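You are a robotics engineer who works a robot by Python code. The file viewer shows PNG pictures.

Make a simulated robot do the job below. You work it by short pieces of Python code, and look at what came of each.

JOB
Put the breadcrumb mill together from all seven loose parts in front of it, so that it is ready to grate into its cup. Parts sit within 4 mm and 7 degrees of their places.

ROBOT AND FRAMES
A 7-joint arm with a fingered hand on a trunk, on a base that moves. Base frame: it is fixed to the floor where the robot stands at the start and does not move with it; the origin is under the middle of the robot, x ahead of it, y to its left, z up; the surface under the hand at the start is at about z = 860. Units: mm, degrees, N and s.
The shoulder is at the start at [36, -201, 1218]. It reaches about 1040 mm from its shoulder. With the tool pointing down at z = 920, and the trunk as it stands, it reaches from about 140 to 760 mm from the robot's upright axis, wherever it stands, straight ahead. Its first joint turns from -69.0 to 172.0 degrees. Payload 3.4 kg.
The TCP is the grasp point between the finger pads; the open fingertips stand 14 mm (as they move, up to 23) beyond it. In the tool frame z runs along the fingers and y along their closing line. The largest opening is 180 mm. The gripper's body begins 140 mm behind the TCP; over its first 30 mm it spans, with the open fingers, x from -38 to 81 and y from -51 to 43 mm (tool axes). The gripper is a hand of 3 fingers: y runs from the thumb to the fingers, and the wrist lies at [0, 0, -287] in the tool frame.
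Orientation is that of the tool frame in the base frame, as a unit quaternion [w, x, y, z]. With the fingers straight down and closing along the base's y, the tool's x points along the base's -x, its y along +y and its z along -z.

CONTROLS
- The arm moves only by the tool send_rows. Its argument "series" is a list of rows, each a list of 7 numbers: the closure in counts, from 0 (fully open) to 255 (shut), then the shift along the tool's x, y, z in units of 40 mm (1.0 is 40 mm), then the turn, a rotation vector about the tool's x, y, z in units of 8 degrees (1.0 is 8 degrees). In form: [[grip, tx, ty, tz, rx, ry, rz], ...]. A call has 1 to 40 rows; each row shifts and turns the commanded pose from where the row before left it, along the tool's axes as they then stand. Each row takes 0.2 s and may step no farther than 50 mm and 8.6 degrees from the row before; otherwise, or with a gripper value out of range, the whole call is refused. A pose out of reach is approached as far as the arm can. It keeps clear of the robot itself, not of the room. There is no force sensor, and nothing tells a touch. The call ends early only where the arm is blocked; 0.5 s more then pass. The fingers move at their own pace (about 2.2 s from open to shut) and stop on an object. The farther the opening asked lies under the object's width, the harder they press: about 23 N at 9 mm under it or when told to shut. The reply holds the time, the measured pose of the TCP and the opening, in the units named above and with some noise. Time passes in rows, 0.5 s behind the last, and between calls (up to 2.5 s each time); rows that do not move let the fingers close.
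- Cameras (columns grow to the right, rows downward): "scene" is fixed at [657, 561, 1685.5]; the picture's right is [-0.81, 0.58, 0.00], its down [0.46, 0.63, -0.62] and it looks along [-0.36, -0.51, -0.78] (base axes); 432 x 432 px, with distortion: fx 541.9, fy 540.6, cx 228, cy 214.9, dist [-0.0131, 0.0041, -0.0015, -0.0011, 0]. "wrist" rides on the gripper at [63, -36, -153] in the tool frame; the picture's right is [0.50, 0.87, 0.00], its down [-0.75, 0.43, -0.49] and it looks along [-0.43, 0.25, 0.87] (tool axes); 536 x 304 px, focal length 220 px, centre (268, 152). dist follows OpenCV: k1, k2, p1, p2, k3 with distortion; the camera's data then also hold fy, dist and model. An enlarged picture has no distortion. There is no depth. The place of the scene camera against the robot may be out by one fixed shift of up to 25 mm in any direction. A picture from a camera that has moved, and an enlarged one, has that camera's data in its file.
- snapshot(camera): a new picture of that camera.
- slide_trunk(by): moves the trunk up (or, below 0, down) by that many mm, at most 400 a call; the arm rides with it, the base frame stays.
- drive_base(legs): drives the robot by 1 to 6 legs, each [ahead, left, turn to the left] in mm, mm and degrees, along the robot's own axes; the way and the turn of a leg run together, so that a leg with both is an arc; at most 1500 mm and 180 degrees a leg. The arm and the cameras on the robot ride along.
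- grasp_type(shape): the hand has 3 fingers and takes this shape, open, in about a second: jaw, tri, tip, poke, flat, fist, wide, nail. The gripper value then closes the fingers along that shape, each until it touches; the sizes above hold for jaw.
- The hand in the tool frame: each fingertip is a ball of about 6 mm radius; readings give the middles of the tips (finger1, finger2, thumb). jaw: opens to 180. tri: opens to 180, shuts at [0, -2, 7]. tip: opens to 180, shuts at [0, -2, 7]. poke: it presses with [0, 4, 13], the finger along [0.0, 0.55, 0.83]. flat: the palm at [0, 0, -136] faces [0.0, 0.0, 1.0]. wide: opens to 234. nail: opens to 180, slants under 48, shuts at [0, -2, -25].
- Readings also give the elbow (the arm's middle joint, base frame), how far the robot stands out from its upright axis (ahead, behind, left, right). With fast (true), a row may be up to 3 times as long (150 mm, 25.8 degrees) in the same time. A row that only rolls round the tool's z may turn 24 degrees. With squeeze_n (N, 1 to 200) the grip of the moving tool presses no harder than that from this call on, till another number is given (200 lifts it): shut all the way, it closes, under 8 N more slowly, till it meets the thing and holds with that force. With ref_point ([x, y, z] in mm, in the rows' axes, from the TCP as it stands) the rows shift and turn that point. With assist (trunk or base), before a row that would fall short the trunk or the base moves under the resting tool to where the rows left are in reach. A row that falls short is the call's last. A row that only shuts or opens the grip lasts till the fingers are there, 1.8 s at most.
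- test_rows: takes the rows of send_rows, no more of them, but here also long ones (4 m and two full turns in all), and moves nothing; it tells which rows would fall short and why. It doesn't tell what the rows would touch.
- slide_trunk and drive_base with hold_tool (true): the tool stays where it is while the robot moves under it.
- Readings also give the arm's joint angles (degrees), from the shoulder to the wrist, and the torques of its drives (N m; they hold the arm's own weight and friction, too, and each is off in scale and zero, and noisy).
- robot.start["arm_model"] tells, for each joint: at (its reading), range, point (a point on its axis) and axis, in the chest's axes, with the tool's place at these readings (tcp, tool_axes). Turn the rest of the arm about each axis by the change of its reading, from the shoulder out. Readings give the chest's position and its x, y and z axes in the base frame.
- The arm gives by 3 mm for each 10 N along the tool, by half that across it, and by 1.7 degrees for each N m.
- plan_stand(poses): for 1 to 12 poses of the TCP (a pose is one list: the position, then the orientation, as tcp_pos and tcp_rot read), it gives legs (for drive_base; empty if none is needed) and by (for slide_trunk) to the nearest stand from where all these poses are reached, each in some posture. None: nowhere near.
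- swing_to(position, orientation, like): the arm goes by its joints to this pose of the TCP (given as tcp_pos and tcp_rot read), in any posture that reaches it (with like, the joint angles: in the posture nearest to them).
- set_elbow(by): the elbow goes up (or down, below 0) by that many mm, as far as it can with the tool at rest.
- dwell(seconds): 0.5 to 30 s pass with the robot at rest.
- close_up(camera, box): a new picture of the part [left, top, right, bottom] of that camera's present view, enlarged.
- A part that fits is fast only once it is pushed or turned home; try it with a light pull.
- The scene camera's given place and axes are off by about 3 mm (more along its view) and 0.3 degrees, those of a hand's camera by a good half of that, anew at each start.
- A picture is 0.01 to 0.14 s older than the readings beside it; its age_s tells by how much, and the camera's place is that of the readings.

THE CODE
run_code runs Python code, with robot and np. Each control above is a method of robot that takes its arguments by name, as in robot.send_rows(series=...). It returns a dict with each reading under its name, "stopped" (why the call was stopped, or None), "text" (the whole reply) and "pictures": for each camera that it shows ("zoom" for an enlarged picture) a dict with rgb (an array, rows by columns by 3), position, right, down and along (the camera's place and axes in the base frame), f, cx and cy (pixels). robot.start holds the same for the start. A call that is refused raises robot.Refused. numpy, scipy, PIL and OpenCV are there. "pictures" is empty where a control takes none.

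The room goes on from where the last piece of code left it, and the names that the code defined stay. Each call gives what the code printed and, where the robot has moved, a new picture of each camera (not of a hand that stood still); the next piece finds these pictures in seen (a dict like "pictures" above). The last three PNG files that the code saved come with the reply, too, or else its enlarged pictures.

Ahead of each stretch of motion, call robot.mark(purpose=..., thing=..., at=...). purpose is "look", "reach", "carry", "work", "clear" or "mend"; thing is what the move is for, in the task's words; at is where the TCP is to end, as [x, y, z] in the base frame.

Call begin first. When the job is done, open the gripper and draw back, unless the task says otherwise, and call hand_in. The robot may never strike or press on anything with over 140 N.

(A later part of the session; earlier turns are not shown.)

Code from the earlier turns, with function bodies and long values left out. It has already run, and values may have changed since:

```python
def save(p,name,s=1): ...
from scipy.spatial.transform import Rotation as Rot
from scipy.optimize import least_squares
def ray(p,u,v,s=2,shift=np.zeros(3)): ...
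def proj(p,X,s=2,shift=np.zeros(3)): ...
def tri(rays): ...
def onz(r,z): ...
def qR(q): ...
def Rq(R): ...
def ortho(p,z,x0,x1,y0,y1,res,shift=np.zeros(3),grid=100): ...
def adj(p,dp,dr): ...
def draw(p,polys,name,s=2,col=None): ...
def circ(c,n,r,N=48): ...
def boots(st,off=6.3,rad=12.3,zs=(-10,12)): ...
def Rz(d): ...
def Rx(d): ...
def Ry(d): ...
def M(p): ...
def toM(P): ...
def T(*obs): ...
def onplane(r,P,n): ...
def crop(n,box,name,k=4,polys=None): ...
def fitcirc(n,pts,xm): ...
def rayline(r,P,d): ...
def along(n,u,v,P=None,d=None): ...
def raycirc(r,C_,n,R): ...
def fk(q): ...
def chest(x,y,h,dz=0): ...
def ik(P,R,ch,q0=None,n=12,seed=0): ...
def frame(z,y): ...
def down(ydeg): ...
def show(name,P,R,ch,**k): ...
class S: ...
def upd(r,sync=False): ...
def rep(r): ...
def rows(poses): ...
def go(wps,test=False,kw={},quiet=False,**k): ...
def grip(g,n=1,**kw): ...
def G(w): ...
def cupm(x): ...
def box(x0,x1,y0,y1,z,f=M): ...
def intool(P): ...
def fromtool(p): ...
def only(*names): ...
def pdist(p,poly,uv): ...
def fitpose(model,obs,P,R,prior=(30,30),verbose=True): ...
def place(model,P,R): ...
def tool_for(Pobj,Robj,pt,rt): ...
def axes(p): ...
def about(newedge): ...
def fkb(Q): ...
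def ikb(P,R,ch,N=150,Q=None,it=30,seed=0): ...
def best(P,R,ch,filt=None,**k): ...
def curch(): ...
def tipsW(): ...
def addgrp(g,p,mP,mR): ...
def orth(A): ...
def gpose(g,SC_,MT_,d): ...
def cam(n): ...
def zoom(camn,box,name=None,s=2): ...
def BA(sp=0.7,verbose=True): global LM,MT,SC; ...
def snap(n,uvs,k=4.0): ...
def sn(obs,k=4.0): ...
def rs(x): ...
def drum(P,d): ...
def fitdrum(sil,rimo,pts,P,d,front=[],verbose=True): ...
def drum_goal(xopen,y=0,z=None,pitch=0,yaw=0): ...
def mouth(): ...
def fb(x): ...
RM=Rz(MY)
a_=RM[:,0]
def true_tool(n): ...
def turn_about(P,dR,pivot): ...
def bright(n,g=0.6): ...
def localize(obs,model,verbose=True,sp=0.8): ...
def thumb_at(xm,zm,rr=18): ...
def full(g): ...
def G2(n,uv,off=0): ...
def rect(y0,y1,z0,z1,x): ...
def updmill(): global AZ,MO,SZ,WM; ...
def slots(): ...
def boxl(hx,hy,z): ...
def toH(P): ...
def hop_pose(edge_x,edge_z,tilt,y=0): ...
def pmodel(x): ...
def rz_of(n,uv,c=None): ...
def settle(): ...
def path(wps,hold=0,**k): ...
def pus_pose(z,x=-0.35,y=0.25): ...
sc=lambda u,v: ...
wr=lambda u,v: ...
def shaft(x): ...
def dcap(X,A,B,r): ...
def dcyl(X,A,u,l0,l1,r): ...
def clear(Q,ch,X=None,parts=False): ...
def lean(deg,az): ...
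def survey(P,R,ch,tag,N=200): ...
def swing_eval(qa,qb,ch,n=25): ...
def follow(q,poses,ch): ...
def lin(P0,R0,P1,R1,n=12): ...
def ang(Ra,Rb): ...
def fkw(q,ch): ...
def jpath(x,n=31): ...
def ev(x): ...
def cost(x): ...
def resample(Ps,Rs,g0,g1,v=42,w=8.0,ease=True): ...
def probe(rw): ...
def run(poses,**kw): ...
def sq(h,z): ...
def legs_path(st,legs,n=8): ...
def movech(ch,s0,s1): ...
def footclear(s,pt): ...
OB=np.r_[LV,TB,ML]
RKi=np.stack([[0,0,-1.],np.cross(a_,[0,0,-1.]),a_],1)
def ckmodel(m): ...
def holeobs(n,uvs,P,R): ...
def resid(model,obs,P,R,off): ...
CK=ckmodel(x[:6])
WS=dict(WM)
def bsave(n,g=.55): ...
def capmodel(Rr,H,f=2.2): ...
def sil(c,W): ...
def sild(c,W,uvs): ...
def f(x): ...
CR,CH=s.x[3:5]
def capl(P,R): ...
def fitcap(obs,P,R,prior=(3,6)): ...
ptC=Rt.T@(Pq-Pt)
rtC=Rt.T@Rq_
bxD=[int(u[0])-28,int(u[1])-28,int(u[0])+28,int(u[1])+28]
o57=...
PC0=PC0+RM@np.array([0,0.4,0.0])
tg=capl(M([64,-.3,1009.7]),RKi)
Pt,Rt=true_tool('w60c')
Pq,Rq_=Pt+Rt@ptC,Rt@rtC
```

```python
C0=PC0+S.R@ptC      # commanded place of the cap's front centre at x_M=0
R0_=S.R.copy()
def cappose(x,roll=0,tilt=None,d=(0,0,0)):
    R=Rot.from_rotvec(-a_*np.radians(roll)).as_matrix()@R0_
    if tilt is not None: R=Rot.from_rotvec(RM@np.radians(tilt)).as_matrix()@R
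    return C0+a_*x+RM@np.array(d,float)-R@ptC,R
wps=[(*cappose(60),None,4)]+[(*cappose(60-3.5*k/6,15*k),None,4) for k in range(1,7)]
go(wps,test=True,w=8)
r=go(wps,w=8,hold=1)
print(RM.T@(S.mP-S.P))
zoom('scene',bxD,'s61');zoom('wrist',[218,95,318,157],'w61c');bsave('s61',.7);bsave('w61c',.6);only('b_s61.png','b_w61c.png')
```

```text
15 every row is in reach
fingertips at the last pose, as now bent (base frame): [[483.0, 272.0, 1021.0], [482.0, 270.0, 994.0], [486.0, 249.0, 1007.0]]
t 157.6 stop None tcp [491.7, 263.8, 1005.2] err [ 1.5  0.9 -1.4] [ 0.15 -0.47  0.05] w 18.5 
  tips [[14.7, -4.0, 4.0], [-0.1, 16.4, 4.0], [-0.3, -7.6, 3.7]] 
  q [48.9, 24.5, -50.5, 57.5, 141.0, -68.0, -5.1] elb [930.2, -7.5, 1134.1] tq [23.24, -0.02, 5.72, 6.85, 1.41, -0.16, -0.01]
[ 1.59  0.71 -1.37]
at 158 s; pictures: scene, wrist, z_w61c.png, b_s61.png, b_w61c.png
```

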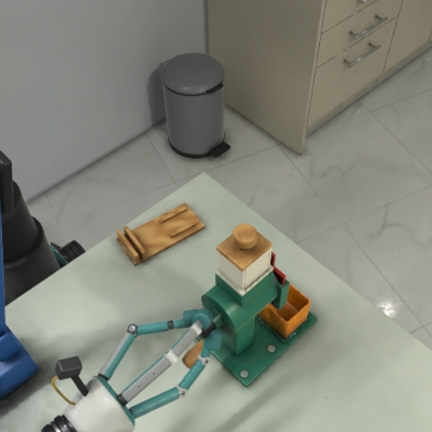

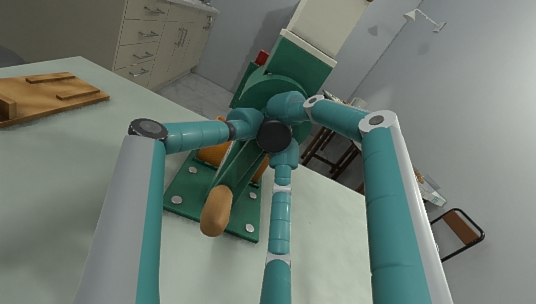

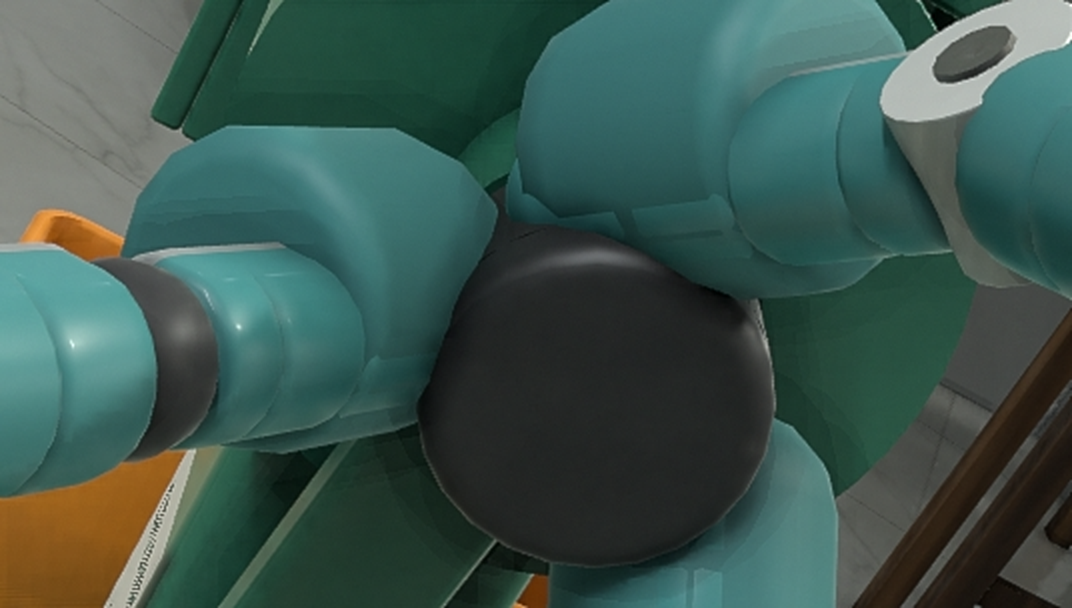

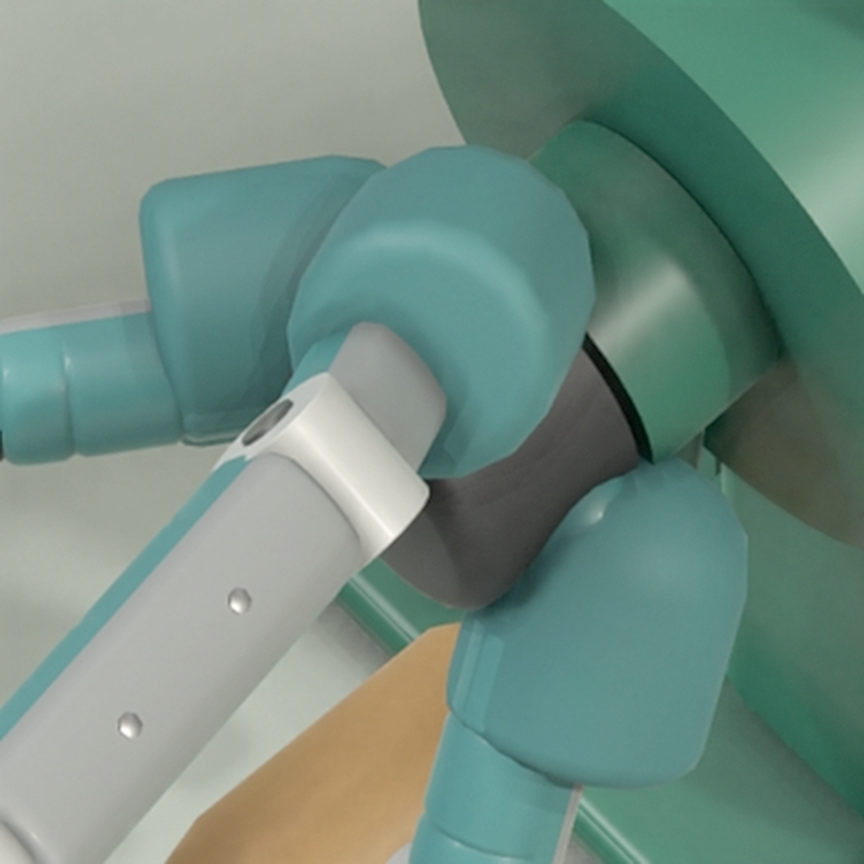

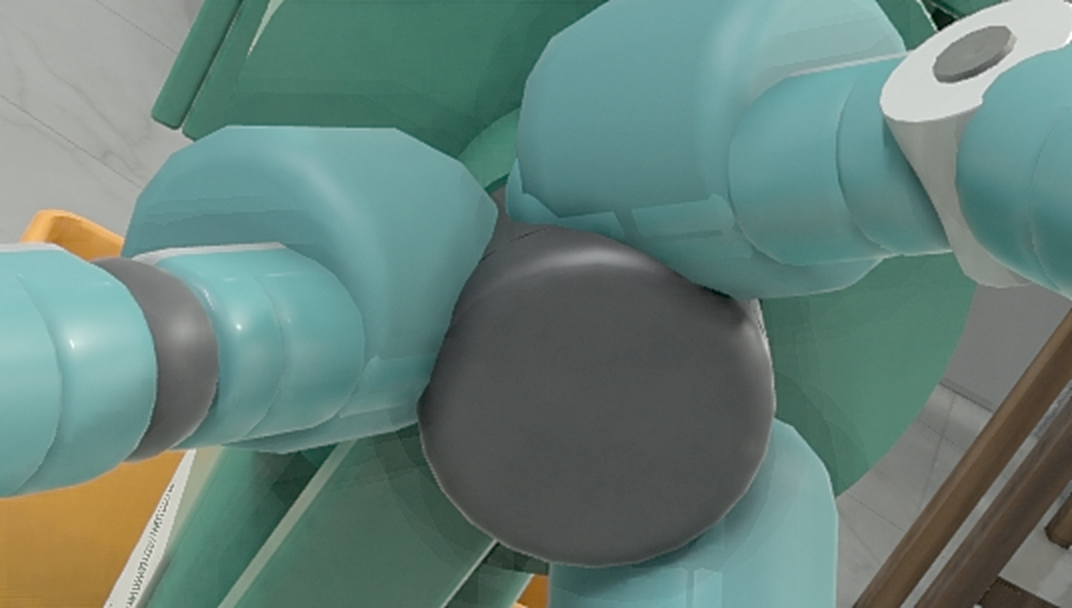

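```python
zoom('scene',[160,215,320,395],'s61w');zoom('wrist',[130,20,400,250],'w61w')
print(S.last['text'])
for ro in (0,-10,10):
    pass
Rh0=RKi
def crk(x,roll): return place(CK,M([x,-.3,1009.3]),Rot.from_rotvec(-a_*np.radians(roll)).as_matrix()@RKi)
draw(bright('s61w',.8),crk(63.7,0)[:]+[crk(63.7,k)[3] for k in (5,10,15,20)],'o1.png');draw(bright('w61w',.7),crk(63.7,0)+[crk(63.7,k)[3] for k in (5,10,15,20)],'o2.png');only('o1.png','o2.png')
```

```text
time: 157.6
tcp_pos: [491.7, 263.8, 1005.2]
tcp_rot: [-0.703, -0.047, 0.707, -0.059]
width: 18.5
shape: jaw
fingertips: [[14.7, -4.0, 4.0], [-0.1, 16.4, 4.0], [-0.3, -7.6, 3.7]]
joint angles: [48.9, 24.5, -50.5, 57.5, 141.0, -68.0, -5.1]
joint torques: [23.24, -0.02, 5.72, 6.85, 1.41, -0.16, -0.01]
elbow: [930.2, -7.5, 1134.1]
joints allow a turn about the tool's z of: [180.0, -180.0]
trunk travel left (down, up): [-461.0, 82.0]
robot x, y, heading: [641.5, -360.7, 98.8]
stands out: [689.0, 271.0, 268.0, 428.0]
chest position: [645.3, -352.3, 1354.3]
chest axes: [[-0.1527, 0.9882, -0.0069], [-0.9883, -0.1527, 0.0048], [0.0036, 0.0076, 1.0]]
at 158 s; pictures: z_w61w.png, o1.png, o2.png
```

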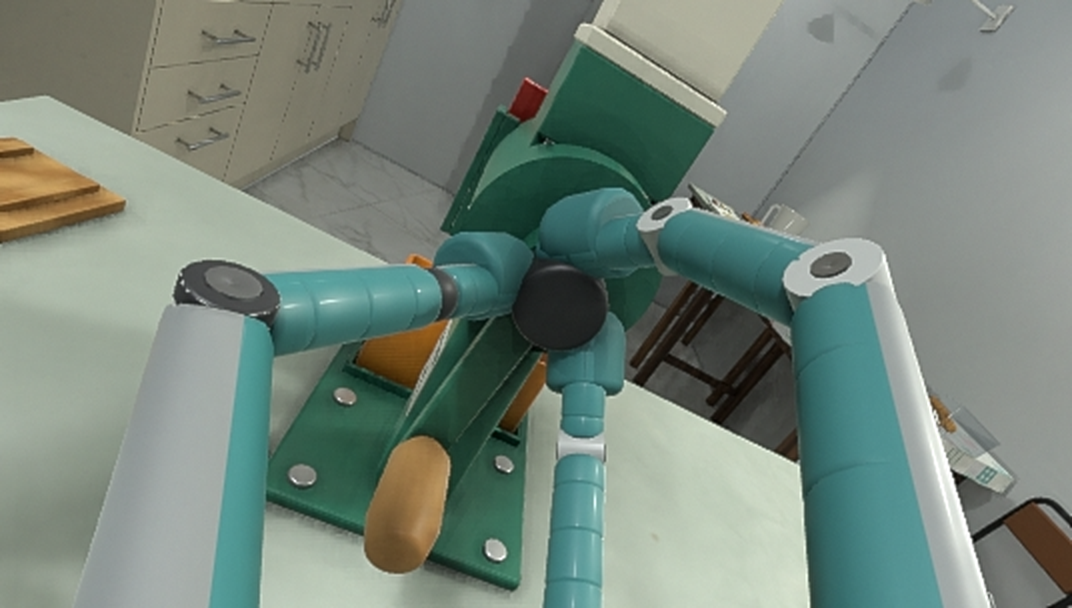

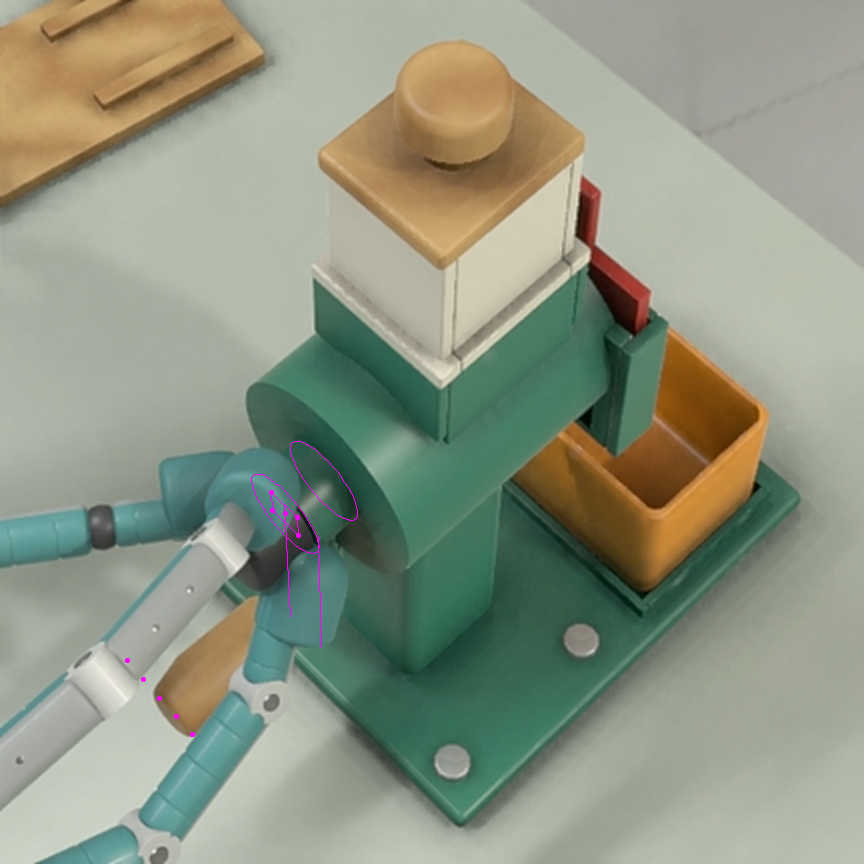

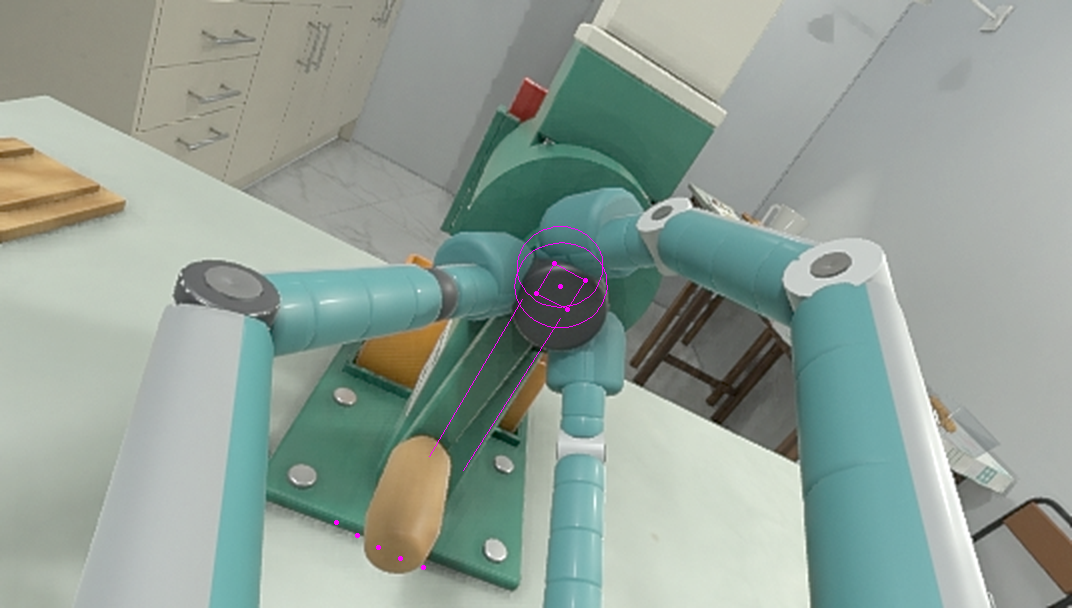

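```python
wps=[(*cappose(56.5+1.3*k/3,90-15*k),None,4) for k in range(1,4)]+[(*cappose(61,45),None,2)]
r=go(wps,w=8,hold=1)
print(RM.T@(S.mP-S.P))
zoom('scene',bxD,'s62');zoom('wrist',[130,20,400,250],'w62w');zoom('wrist',[218,95,318,157],'w62c');bsave('s62',.7);bsave('w62c',.6)
draw(bright('w62w',.7),crk(63.7,0)+[crk(63.7,k)[3] for k in (-5,5,10,15,20)],'o2.png');only('b_s62.png','b_w62c.png','o2.png')
```

```text
t 159.9 stop None tcp [495.6, 267.7, 1010.9] err [1.2 2.5 5.7] [0.05 0.23 0.02] w 0.3 
  tips [[-25.4, -0.2, -3.6], [15.4, -19.2, -4.3], [0.0, 18.8, -1.7]] 
  q [45.8, 21.9, -41.1, 57.0, 132.7, -71.9, -47.0] elb [917.0, -16.1, 1121.3] tq [16.57, 1.0, 0.36, 4.89, -1.19, -0.76, -0.02]
[1.51 2.29 5.7 ]
at 160 s; pictures: scene, wrist, b_s62.png, b_w62c.png, o2.png
```

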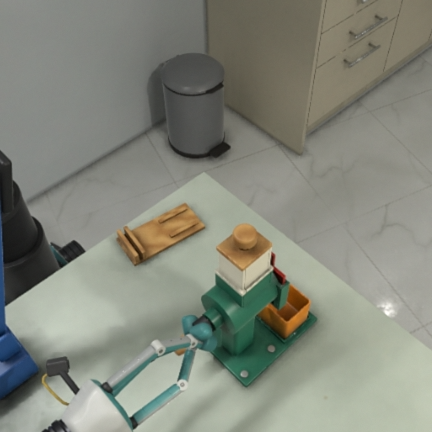

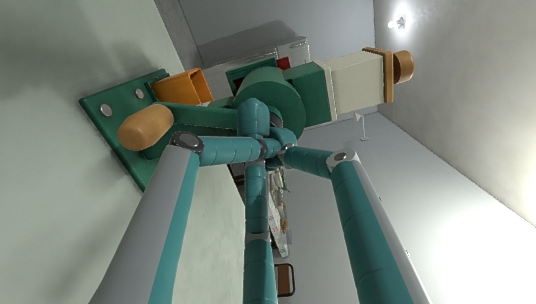

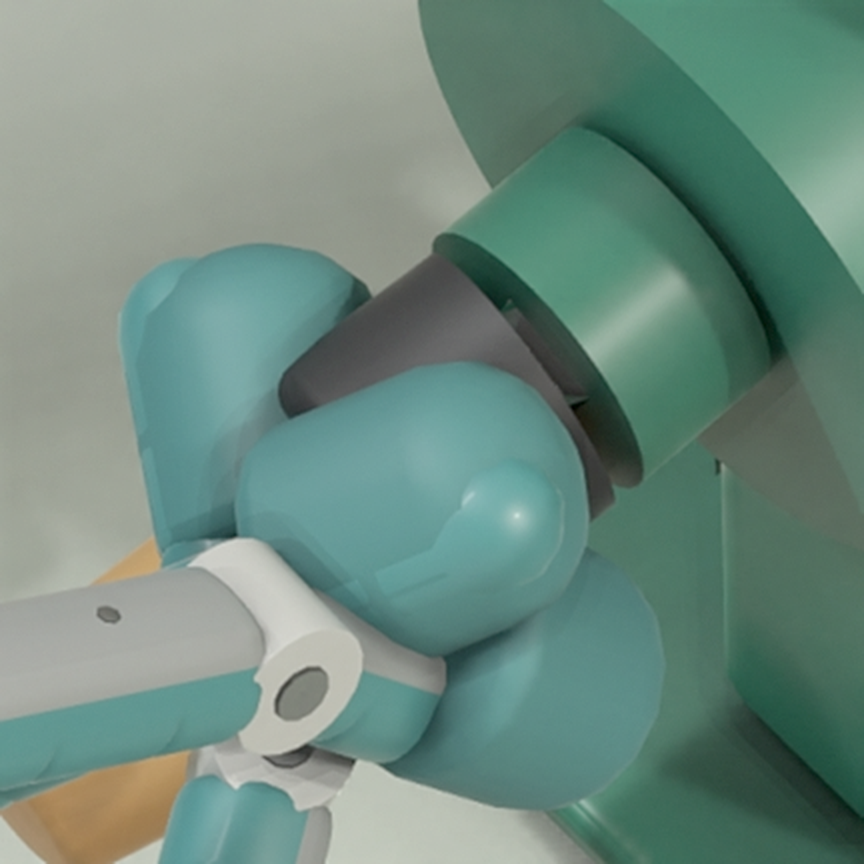

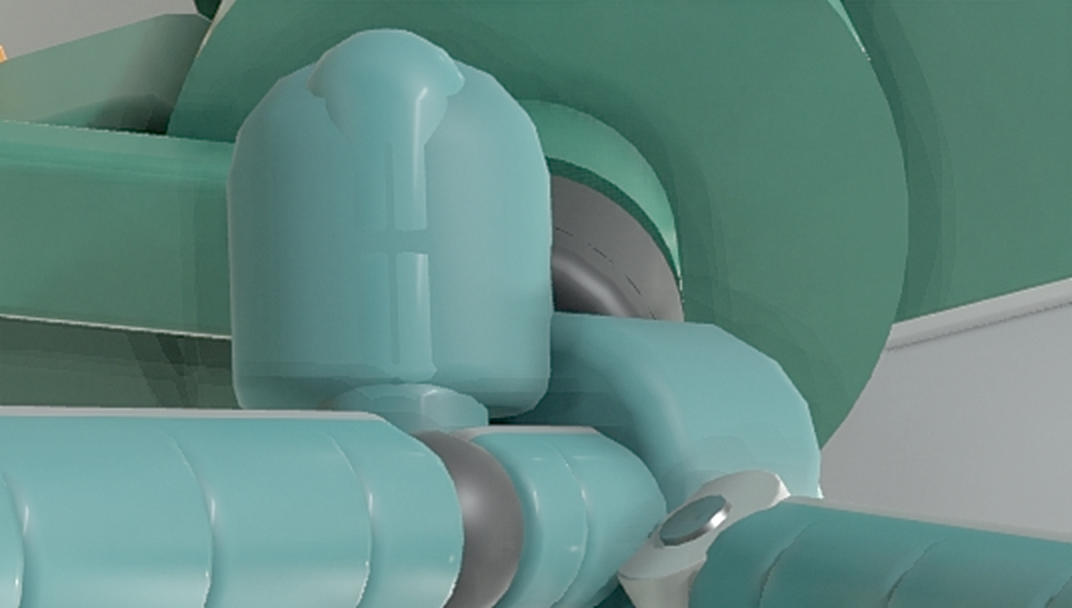

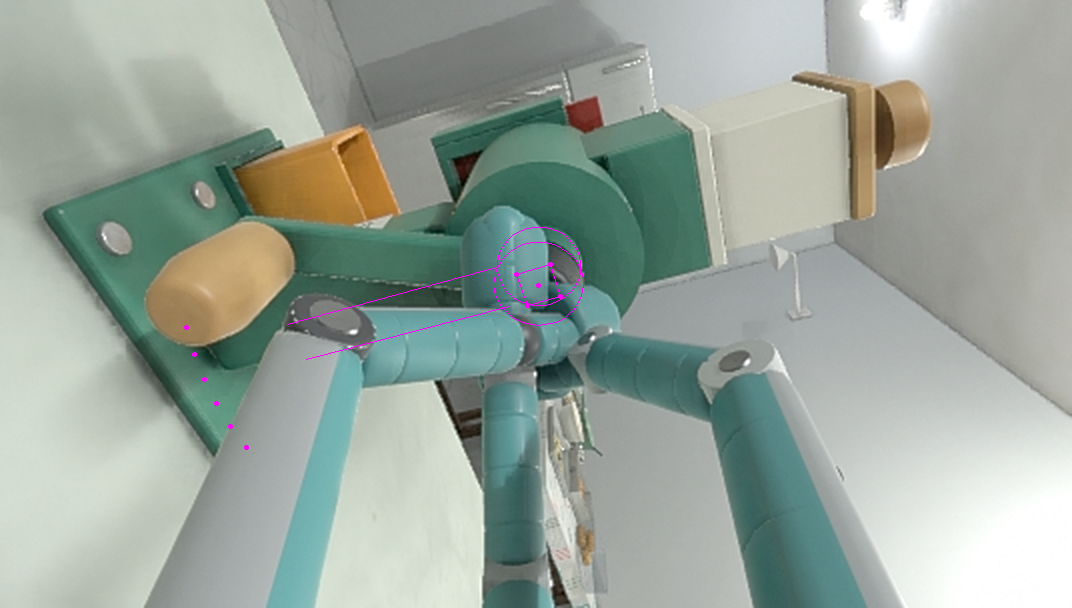

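```python
Pt,Rt=true_tool('w62c');tp=np.array(S.last['fingertips'])
print('tcp',toM(Pt),'cmd',toM(S.P));print((RM.T@Rt).round(2))
for t in tp: print(t,(toM(Pt+Rt@t)-[0,0,1009.7]).round(1))
zoom('scene',[165,295,245,375],'s62b');zoom('wrist',[200,80,340,200],'w62d')
o62={'s62':[(432,253),(380,293),(320,347),(279,385),(287,412),(470,272),(510,325),(560,390),(600,455),(614,500),(597,518)],'w62c':[(555,176),(600,192),(650,235),(678,285)]}
Pq,Rq_=fitcap(o62,M([67,0,1009]),RKi,prior=(5,15));print(toM(Pq),RM.T@Rq_[:,2],'end',toM(Pq+Rq_[:,2]*CH),'in tool',Rt.T@(Pq+Rq_[:,2]*CH-Pt))
draw(bright('s62b',.7),capl(Pq,Rq_)+[(Pt+Rt@t)[None] for t in tp],'o1.png');draw(bright('w62d',.7),capl(Pq,Rq_)+[(Pt+Rt@t)[None] for t in tp],'o2.png');only('o1.png','o2.png')
```

```text
tcp [  79.21   -0.6  1010.78] cmd [  77.77   -2.55 1005.2 ]
[[ 0.01 -0.   -1.  ]
 [-0.69  0.72 -0.01]
 [ 0.72  0.69  0.01]]
[-25.4  -0.2  -3.6] [ 82.6  16.9 -17.4]
[ 15.4 -19.2  -4.3] [ 83.6 -25.1  -1.2]
[ 0.  18.8 -1.7] [80.9 12.9 14.1]
dx [-1.97 -1.55 -0.68  7.78 13.36] [ 0.1  0.1 -0.4 -0.1  0.1  0.1 -0.   0.  -0.5 -0.   0.3  0.1  0.1  0.  -0. ] sd [0.16 0.12 0.14 0.62 0.76]
[  65.18    0.06 1010.56] [ 0.96 -0.13 -0.23] end [  83.93   -2.55 1006.08] in tool [-1.99 -4.67 -4.74]
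at 160 s; pictures: z_w62d.png, o1.png, o2.png
```

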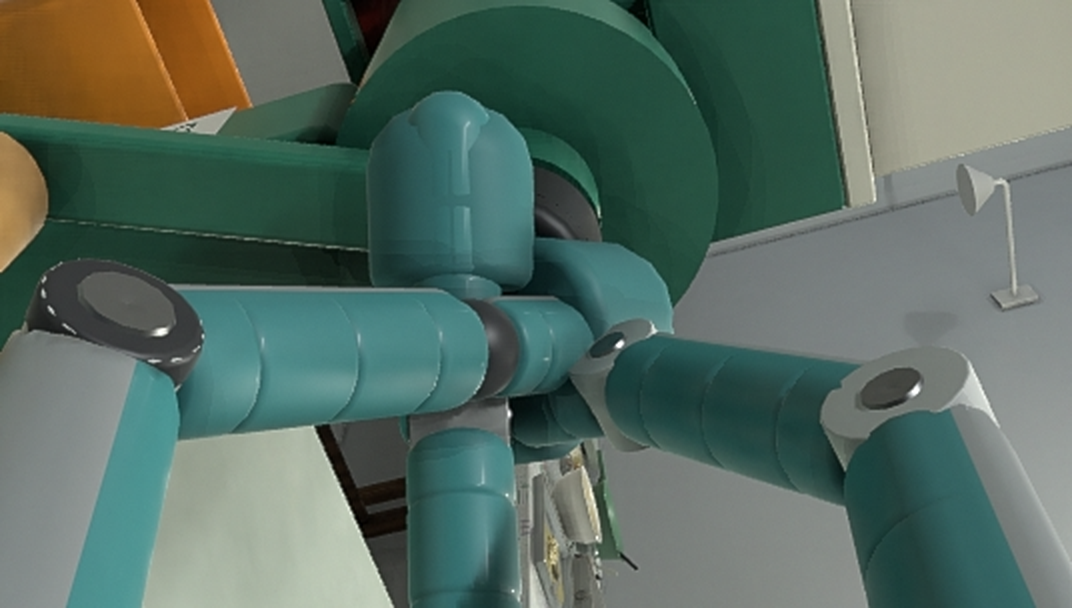

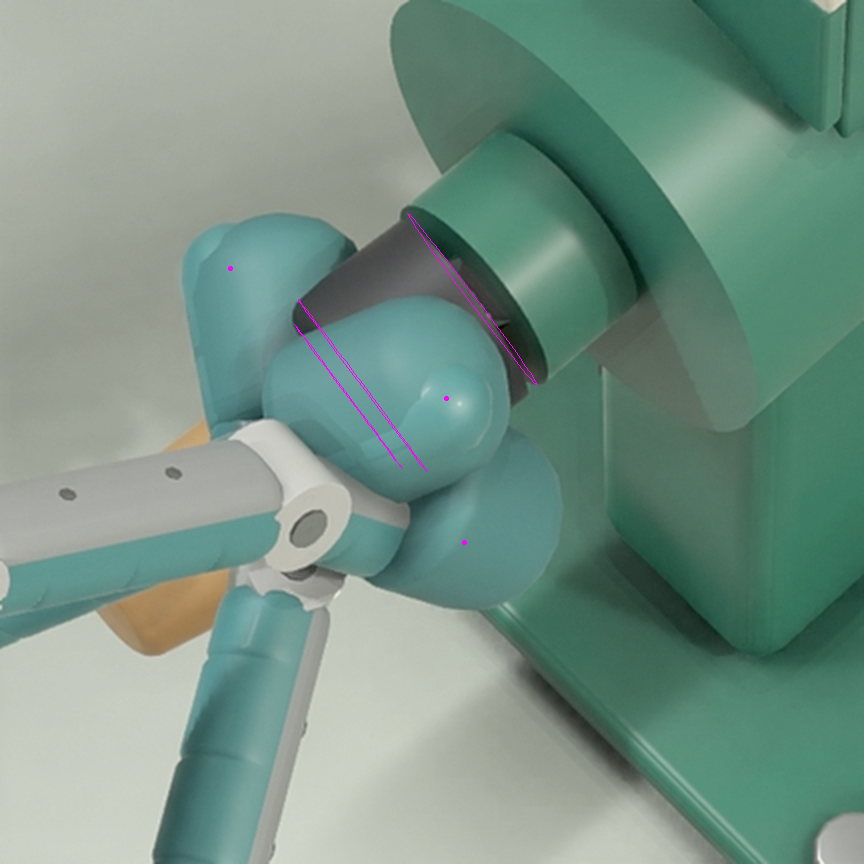

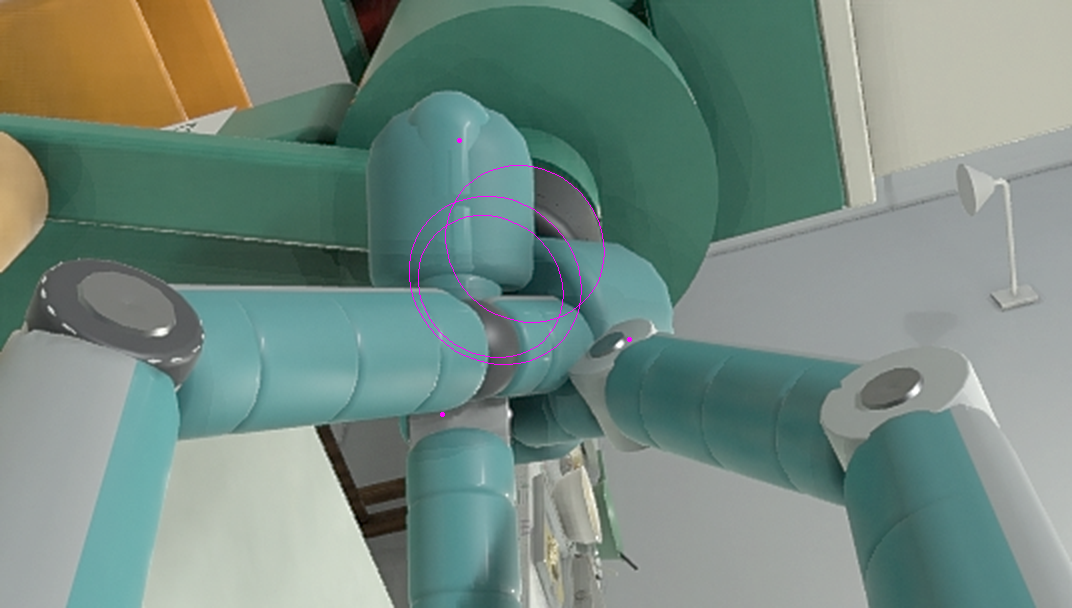

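```python
robot.mark(purpose='mend',thing='cap',at=[float(v) for v in S.P+a_*28])
Pb=S.P+RM@np.array([3,1.5,4.5])
r=go([(Pb,None,None,3),(Pb+a_*8,None,None,4),(Pb+a_*25,None,None,9)],hold=1)
print(RM.T@(S.mP-S.P))
zoom('scene',[165,295,245,375],'s63');zoom('wrist',[200,80,340,200],'w63d');bsave('s63',.7);bsave('w63d',.7);only('b_s63.png','b_w63d.png')
```

```text
t 161.8 stop None tcp [520.8, 272.2, 1010.2] err [-1.1  1.4  0.5] [-0.01  0.05  0.04] w 0.3 
  tips [[-25.4, -1.4, -2.5], [11.6, -22.7, -3.1], [0.1, 16.6, -1.3]] 
  q [45.5, 23.7, -39.7, 56.8, 132.9, -74.3, -46.9] elb [928.3, -16.4, 1119.8] tq [23.43, 2.03, 4.89, 5.98, 0.84, -0.1, -0.03]
[-0.9   1.58  0.5 ]
at 162 s; pictures: scene, wrist, z_w63d.png, b_s63.png, b_w63d.png
```

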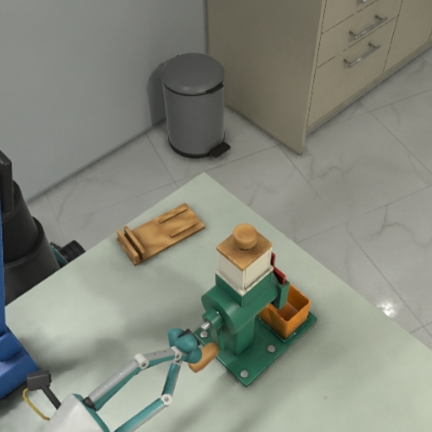

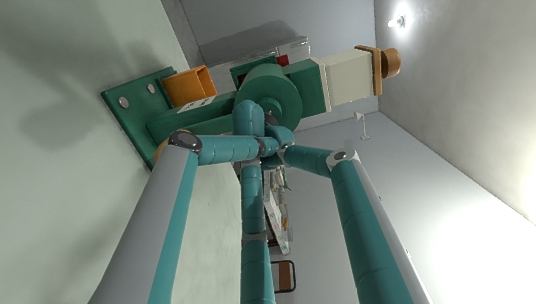

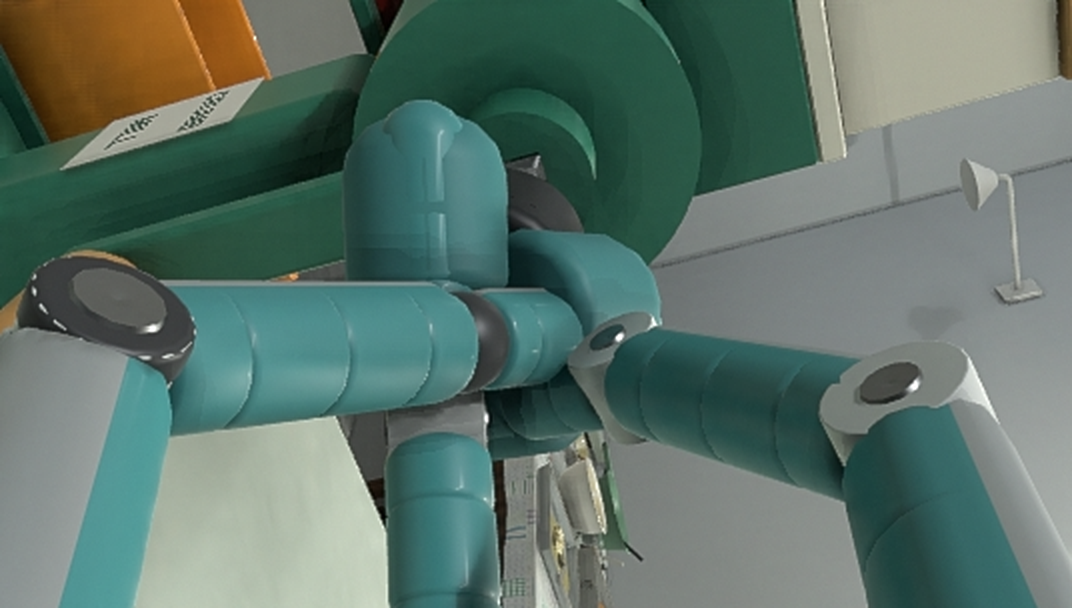

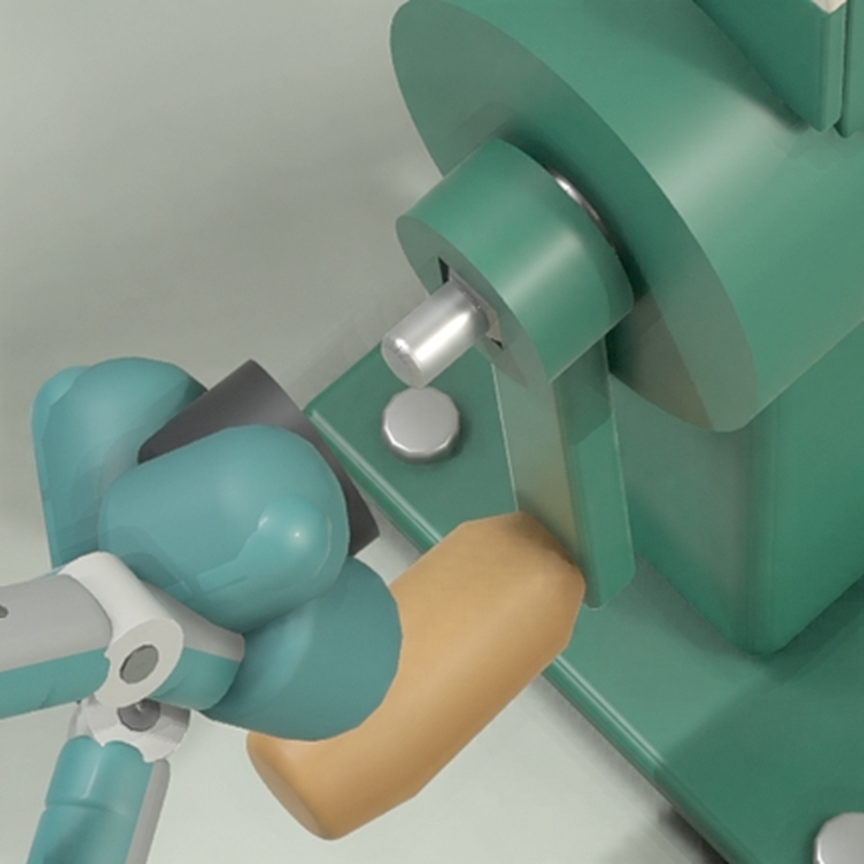

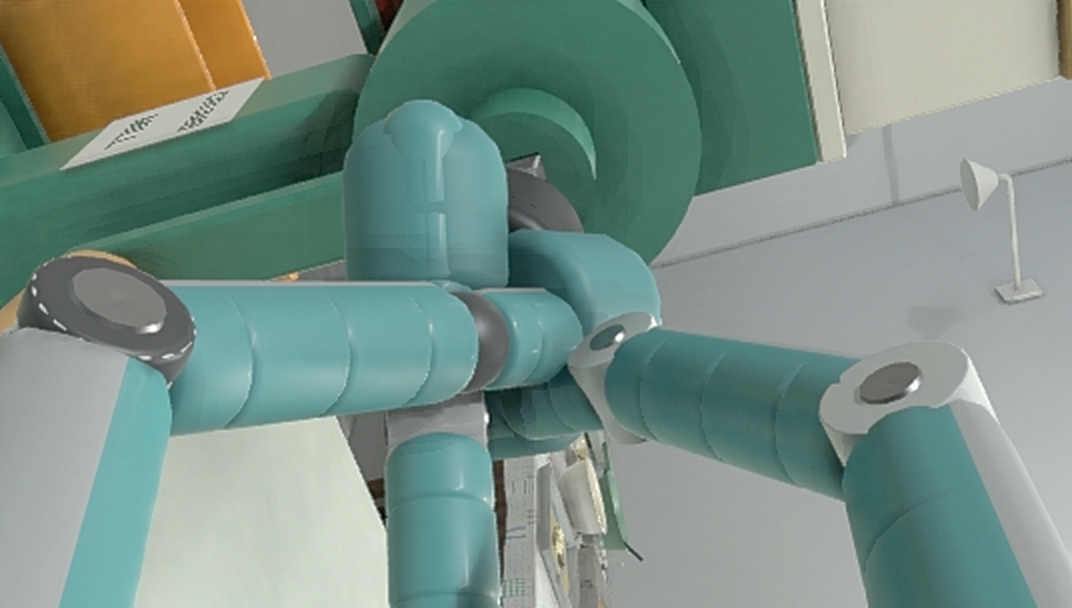

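```python
u=proj(cam('s_all'),M([98,0,1008]),1);bxE=[int(u[0])-26,int(u[1])-26,int(u[0])+26,int(u[1])+26];zoom('scene',bxE,'s63c');zoom('wrist',[235,95,315,150],'w63c')
bsave('s63c',.6);bsave('w63c',.5);only('b_s63c.png','b_w63c.png');print(S.last['text'])
```

```text
time: 161.8
tcp_pos: [520.8, 272.2, 1010.2]
tcp_rot: [0.674, 0.313, -0.633, -0.214]
width: 0.3
shape: jaw
fingertips: [[-25.4, -1.4, -2.5], [11.6, -22.7, -3.1], [0.1, 16.6, -1.3]]
joint angles: [45.5, 23.7, -39.7, 56.8, 132.9, -74.3, -46.9]
joint torques: [23.43, 2.03, 4.89, 5.98, 0.84, -0.1, -0.03]
elbow: [928.3, -16.4, 1119.8]
joints allow a turn about the tool's z of: [230.0, -130.0]
trunk travel left (down, up): [-461.0, 82.0]
robot x, y, heading: [641.6, -360.7, 98.8]
stands out: [688.0, 271.0, 268.0, 423.0]
chest position: [644.1, -352.9, 1354.7]
chest axes: [[-0.1527, 0.9882, -0.0067], [-0.9883, -0.1527, 0.0037], [0.0027, 0.0072, 1.0]]
at 162 s; pictures: z_w63c.png, b_s63c.png, b_w63c.png
```

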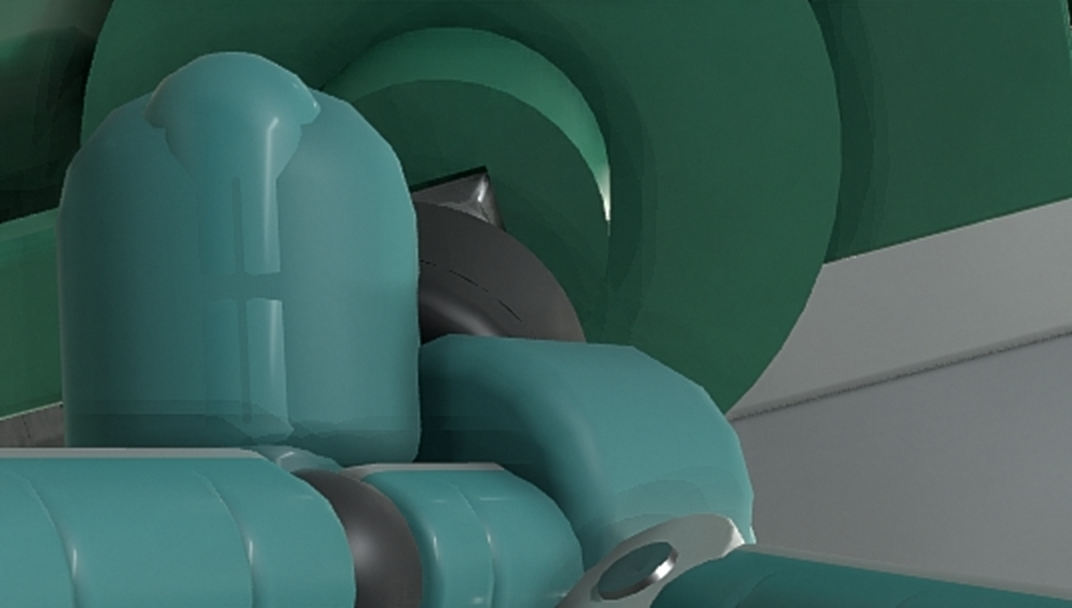

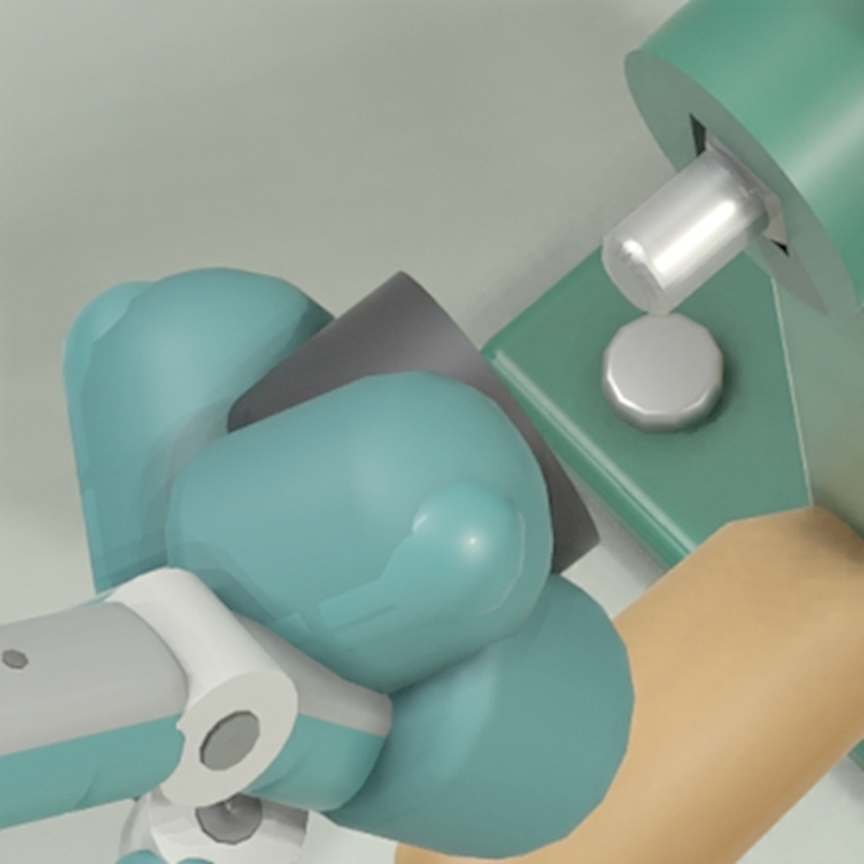

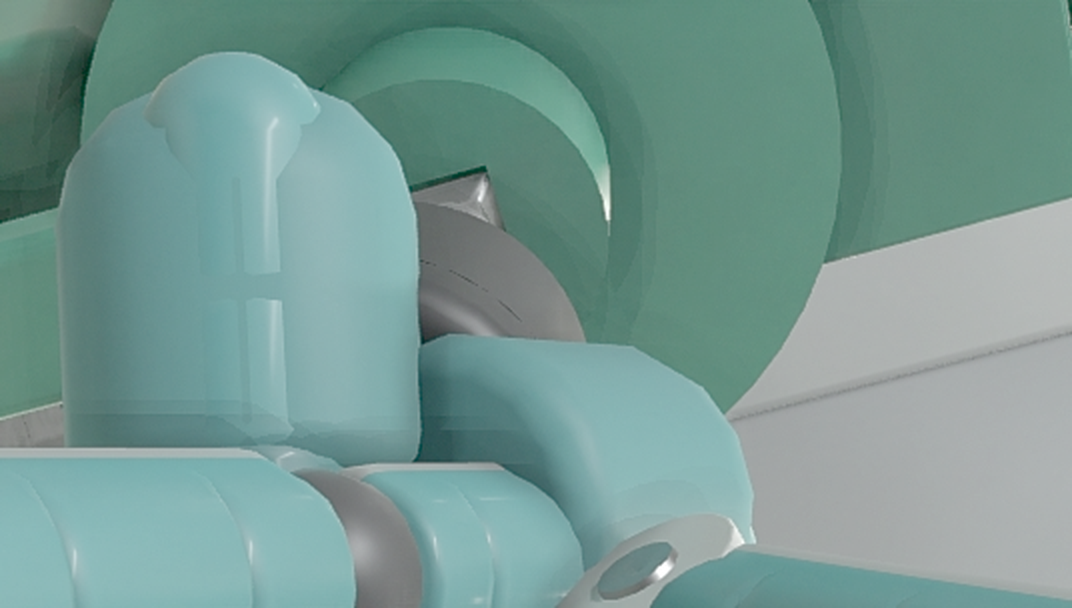

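```python
CR=13.1;CM=capmodel(CR,CH)
# seam height from the earlier, well seen pose
Pt7,Rt7=true_tool('w57');Pq7,Rq7=fitcap({'w57c':o57['w57c']},Pt7+Rt7@ptC,Rt7@rtC,prior=(1,1))
hs=np.arange(10,18,.25);e=[np.mean([pdist(cam('w57c'),circ(Pq7+Rq7[:,2]*h,Rq7[:,2],CR,96),uv)**2 for uv in [(565,216),(520,222),(615,222),(470,243),(660,239)]]) for h in hs];HS=hs[np.argmin(e)];print(HS)
def fitcap2(obs,seam,P,R,prior=(5,15)):
    cs={n:cam(n) for n in list(obs)+list(seam)};mid=np.array([0,0,CH/2])
    def pose(x):
        r=R@Rot.from_rotvec(np.radians([x[3],x[4],0])).as_matrix();return P+R@mid+x[:3]-r@mid,r
    def f(x):
        p,r=pose(x);W=CM@r.T+p;o=list(np.concatenate([sild(cs[n],W,obs[n]) for n in obs]))
        for n in seam: o+=[pdist(cs[n],circ(p+r[:,2]*HS,r[:,2],CR,96),uv) for uv in seam[n]]
        return np.r_[np.array(o)/.12,x[:3]/prior[0],x[3:]/prior[1]]
    s=least_squares(f,np.zeros(5),loss='soft_l1');print('dx',s.x.round(2),(s.fun[:-5]*.12).round(1),'sd',np.sqrt(np.diag(np.linalg.inv(s.jac.T@s.jac))).round(2));return pose(s.x)
localize([('w63c','face',[(82,140),(95,40),(812,5),(841,140),(822,265),(735,410)])],WS,sp=1.0)
o63={'s63c':[(402,270),(340,315),(280,365),(236,402),(227,425),(420,283),(455,320),(490,365),(540,435),(580,495),(599,540),(570,562)],'w63c':[(417,201),(470,213),(520,243),(560,287),(583,335)]}
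Pq,Rq_=fitcap2(o63,{'w63c':[(422,260),(470,281),(518,319)]},M([91,0,1010]),RKi)
Pt,Rt=true_tool('w63c')
print(toM(Pq),RM.T@Rq_[:,2],'end',toM(Pq+Rq_[:,2]*CH));ptW=Rt.T@(Pq-Pt);rtW=Rt.T@Rq_;print('in tool front',ptW,'axis',rtW[:,2],'end',ptW+rtW[:,2]*CH)
tp=np.array(S.last['fingertips']);print(((tp-ptW)@rtW).round(1),np.linalg.norm(((tp-ptW)@rtW)[:,:2],axis=1))
draw(bright('s63c',.7),capl(Pq,Rq_)+[(Pt+Rt@t)[None] for t in tp],'o1.png');draw(bright('w63c',.6),capl(Pq,Rq_)+[(Pt+Rt@t)[None] for t in tp],'o2.png');only('o1.png','o2.png')
```

```text
dx [ 2.38 -0.6  -0.6  -0.35  0.25] [ 0.   0.  -0.1  0.   0.1  0.1 -0.2  0.2  0.1 -0.1 -0.   0.  -0.   0.1] sd [0.65 0.17 0.17 0.93 0.61]
13.5
loc [-0.38 -0.05 -0.23 -0.   -0.    0.  ] [-0.1  0.2  0.1 -0.1 -0.1  0.2]
dx [ 0.03 -1.55 -4.66  8.17 10.14] [ 0.1  0.2 -0.2 -0.4 -0.1 -0.5 -0.1 -0.   0.   0.   0.3  0.3  0.1  0.1 -0.  -0.1 -0.1  0.1  0.2  0.4] sd [0.2  0.13 0.17 0.53 0.86]
[  91.05   -0.16 1007.04] [ 0.97 -0.14 -0.18] end [ 110.01   -2.91 1003.63]
in tool front [-2.33 -1.9  13.7 ] axis [-0.02 -0.23 -0.97] end [-2.78 -6.3  -5.24]
[[ 13.5  18.7  16.2]
 [  1.  -21.9  20.7]
 [-16.8  13.6  10.4]] [23.08 21.88 21.58]
at 162 s; pictures: o1.png, o2.png
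```

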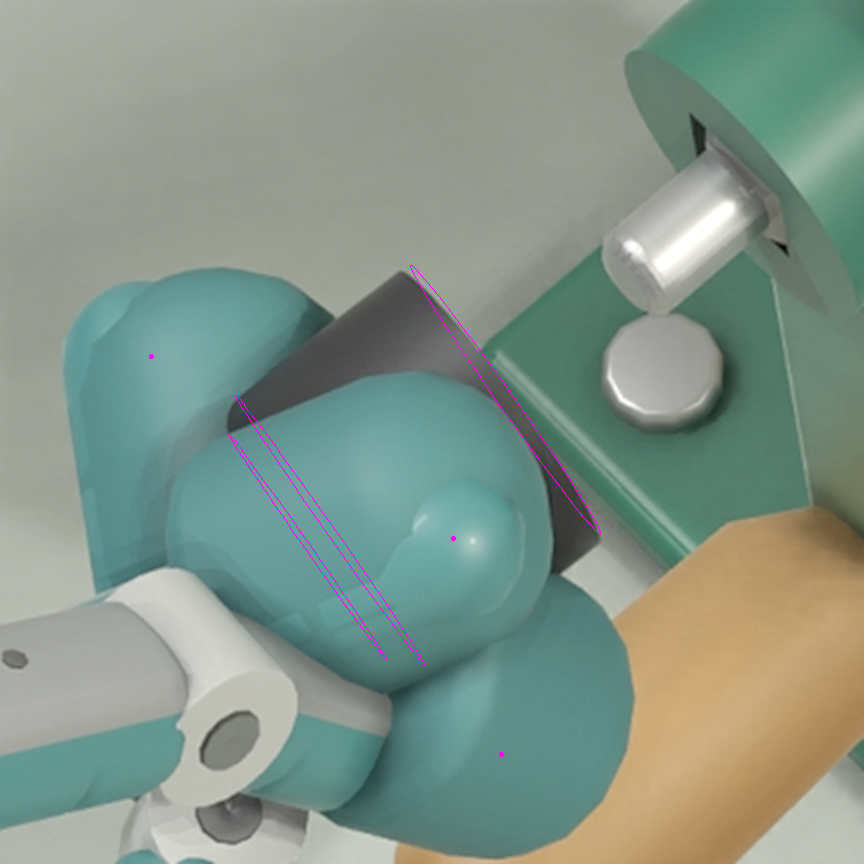

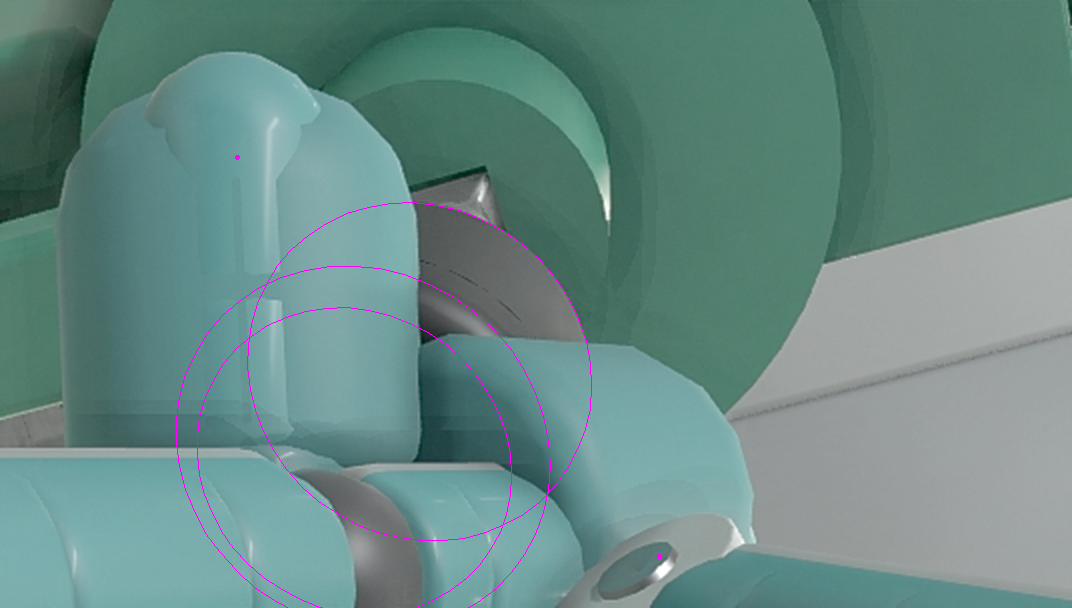

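```python
for z in (1009.4,1009.7,1010): print('tip',toM(onz(ray(cam('s63c'),632,278),z)))
ax=RM.T@Rq_[:,2];v=np.cross(ax,[1,0,0]);v=v/np.linalg.norm(v)*np.arccos(ax[0])
Rn=Rot.from_rotvec(RM@v).as_matrix()@S.R
front_cmd=S.P+S.R@ptW
CW0=front_cmd+RM@(np.array([0,-.4,1009.6])-toM(Pq))      # commanded cap front at x_M=0
def wpose(x,d=(0,0,0),R=None):
    R=Rn if R is None else R
    return CW0+a_*x+RM@np.array(d,float)-R@ptW,R
wps=[(*wpose(87),None,4),(*wpose(80.5),None,4)]
ps=go(wps,test=True,w=4)
ch=curch();q0=np.array(S.last['joint angles']);qs=follow(q0,[(a,b) for a,b,_ in ps],ch);print(qs[-1].round(0),clear(qs[-1],ch,OB,parts=True).round(0),(wpose(80)[0]-287*Rn[:,2]).round(0))
robot.mark(purpose='mend',thing='cap',at=[float(v) for v in wpose(65)[0]])
r=go(wps,w=4,hold=2);print(RM.T@(S.mP-S.P))
u=proj(cam('s_all'),M([82,0,1008]),1);bxF=[int(u[0])-28,int(u[1])-28,int(u[0])+28,int(u[1])+28];zoom('scene',bxF,'s64');zoom('wrist',[225,75,335,150],'w64')
Pt,Rt=true_tool('w64');Pq,Rq_=Pt+Rt@ptW,Rt@rtW;print(toM(Pq),RM.T@Rq_[:,2])
bsave('s64',.6);bsave('w64',.5);draw(bright('s64',.7),capl(M([toM(Pq)[0],-.4,1009.6]),RKi),'o1.png');only('b_s64.png','b_w64.png','o1.png')
```

```text
tip [  77.22   -0.08 1009.4 ]
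tip [  77.32    0.04 1009.7 ]
tip [  77.41    0.15 1010.  ]
7 every row is in reach
fingertips at the last pose, as now bent (base frame): [[511.0, 288.0, 997.0], [521.0, 249.0, 1008.0], [505.0, 282.0, 1027.0]]
[ 55.  21. -46.  51. 126. -81. -42.] [[189. 108. 138. 108.  97. 131. 100. 125.  99. 102. 103.]] [ 780.  353. 1065.]
t 163.7 stop None tcp [510.1, 272.4, 1014.4] err [-0.3  1.6 -0.2] [-0.03 -0.45  0.  ] w 0.3 
  tips [[-25.4, -1.4, -2.5], [11.6, -22.7, -3.1], [0.1, 16.6, -1.3]] 
  q [54.7, 21.6, -46.7, 52.6, 126.9, -79.9, -41.7] elb [905.9, 18.4, 1159.7] tq [24.77, 0.86, 4.96, 5.51, 0.6, 0.01, -0.02]
[-0.05  1.67 -0.22]
[  81.77    0.07 1008.72] [ 1.   -0.    0.01]
at 164 s; pictures: scene, wrist, b_s64.png, b_w64.png, o1.png
```

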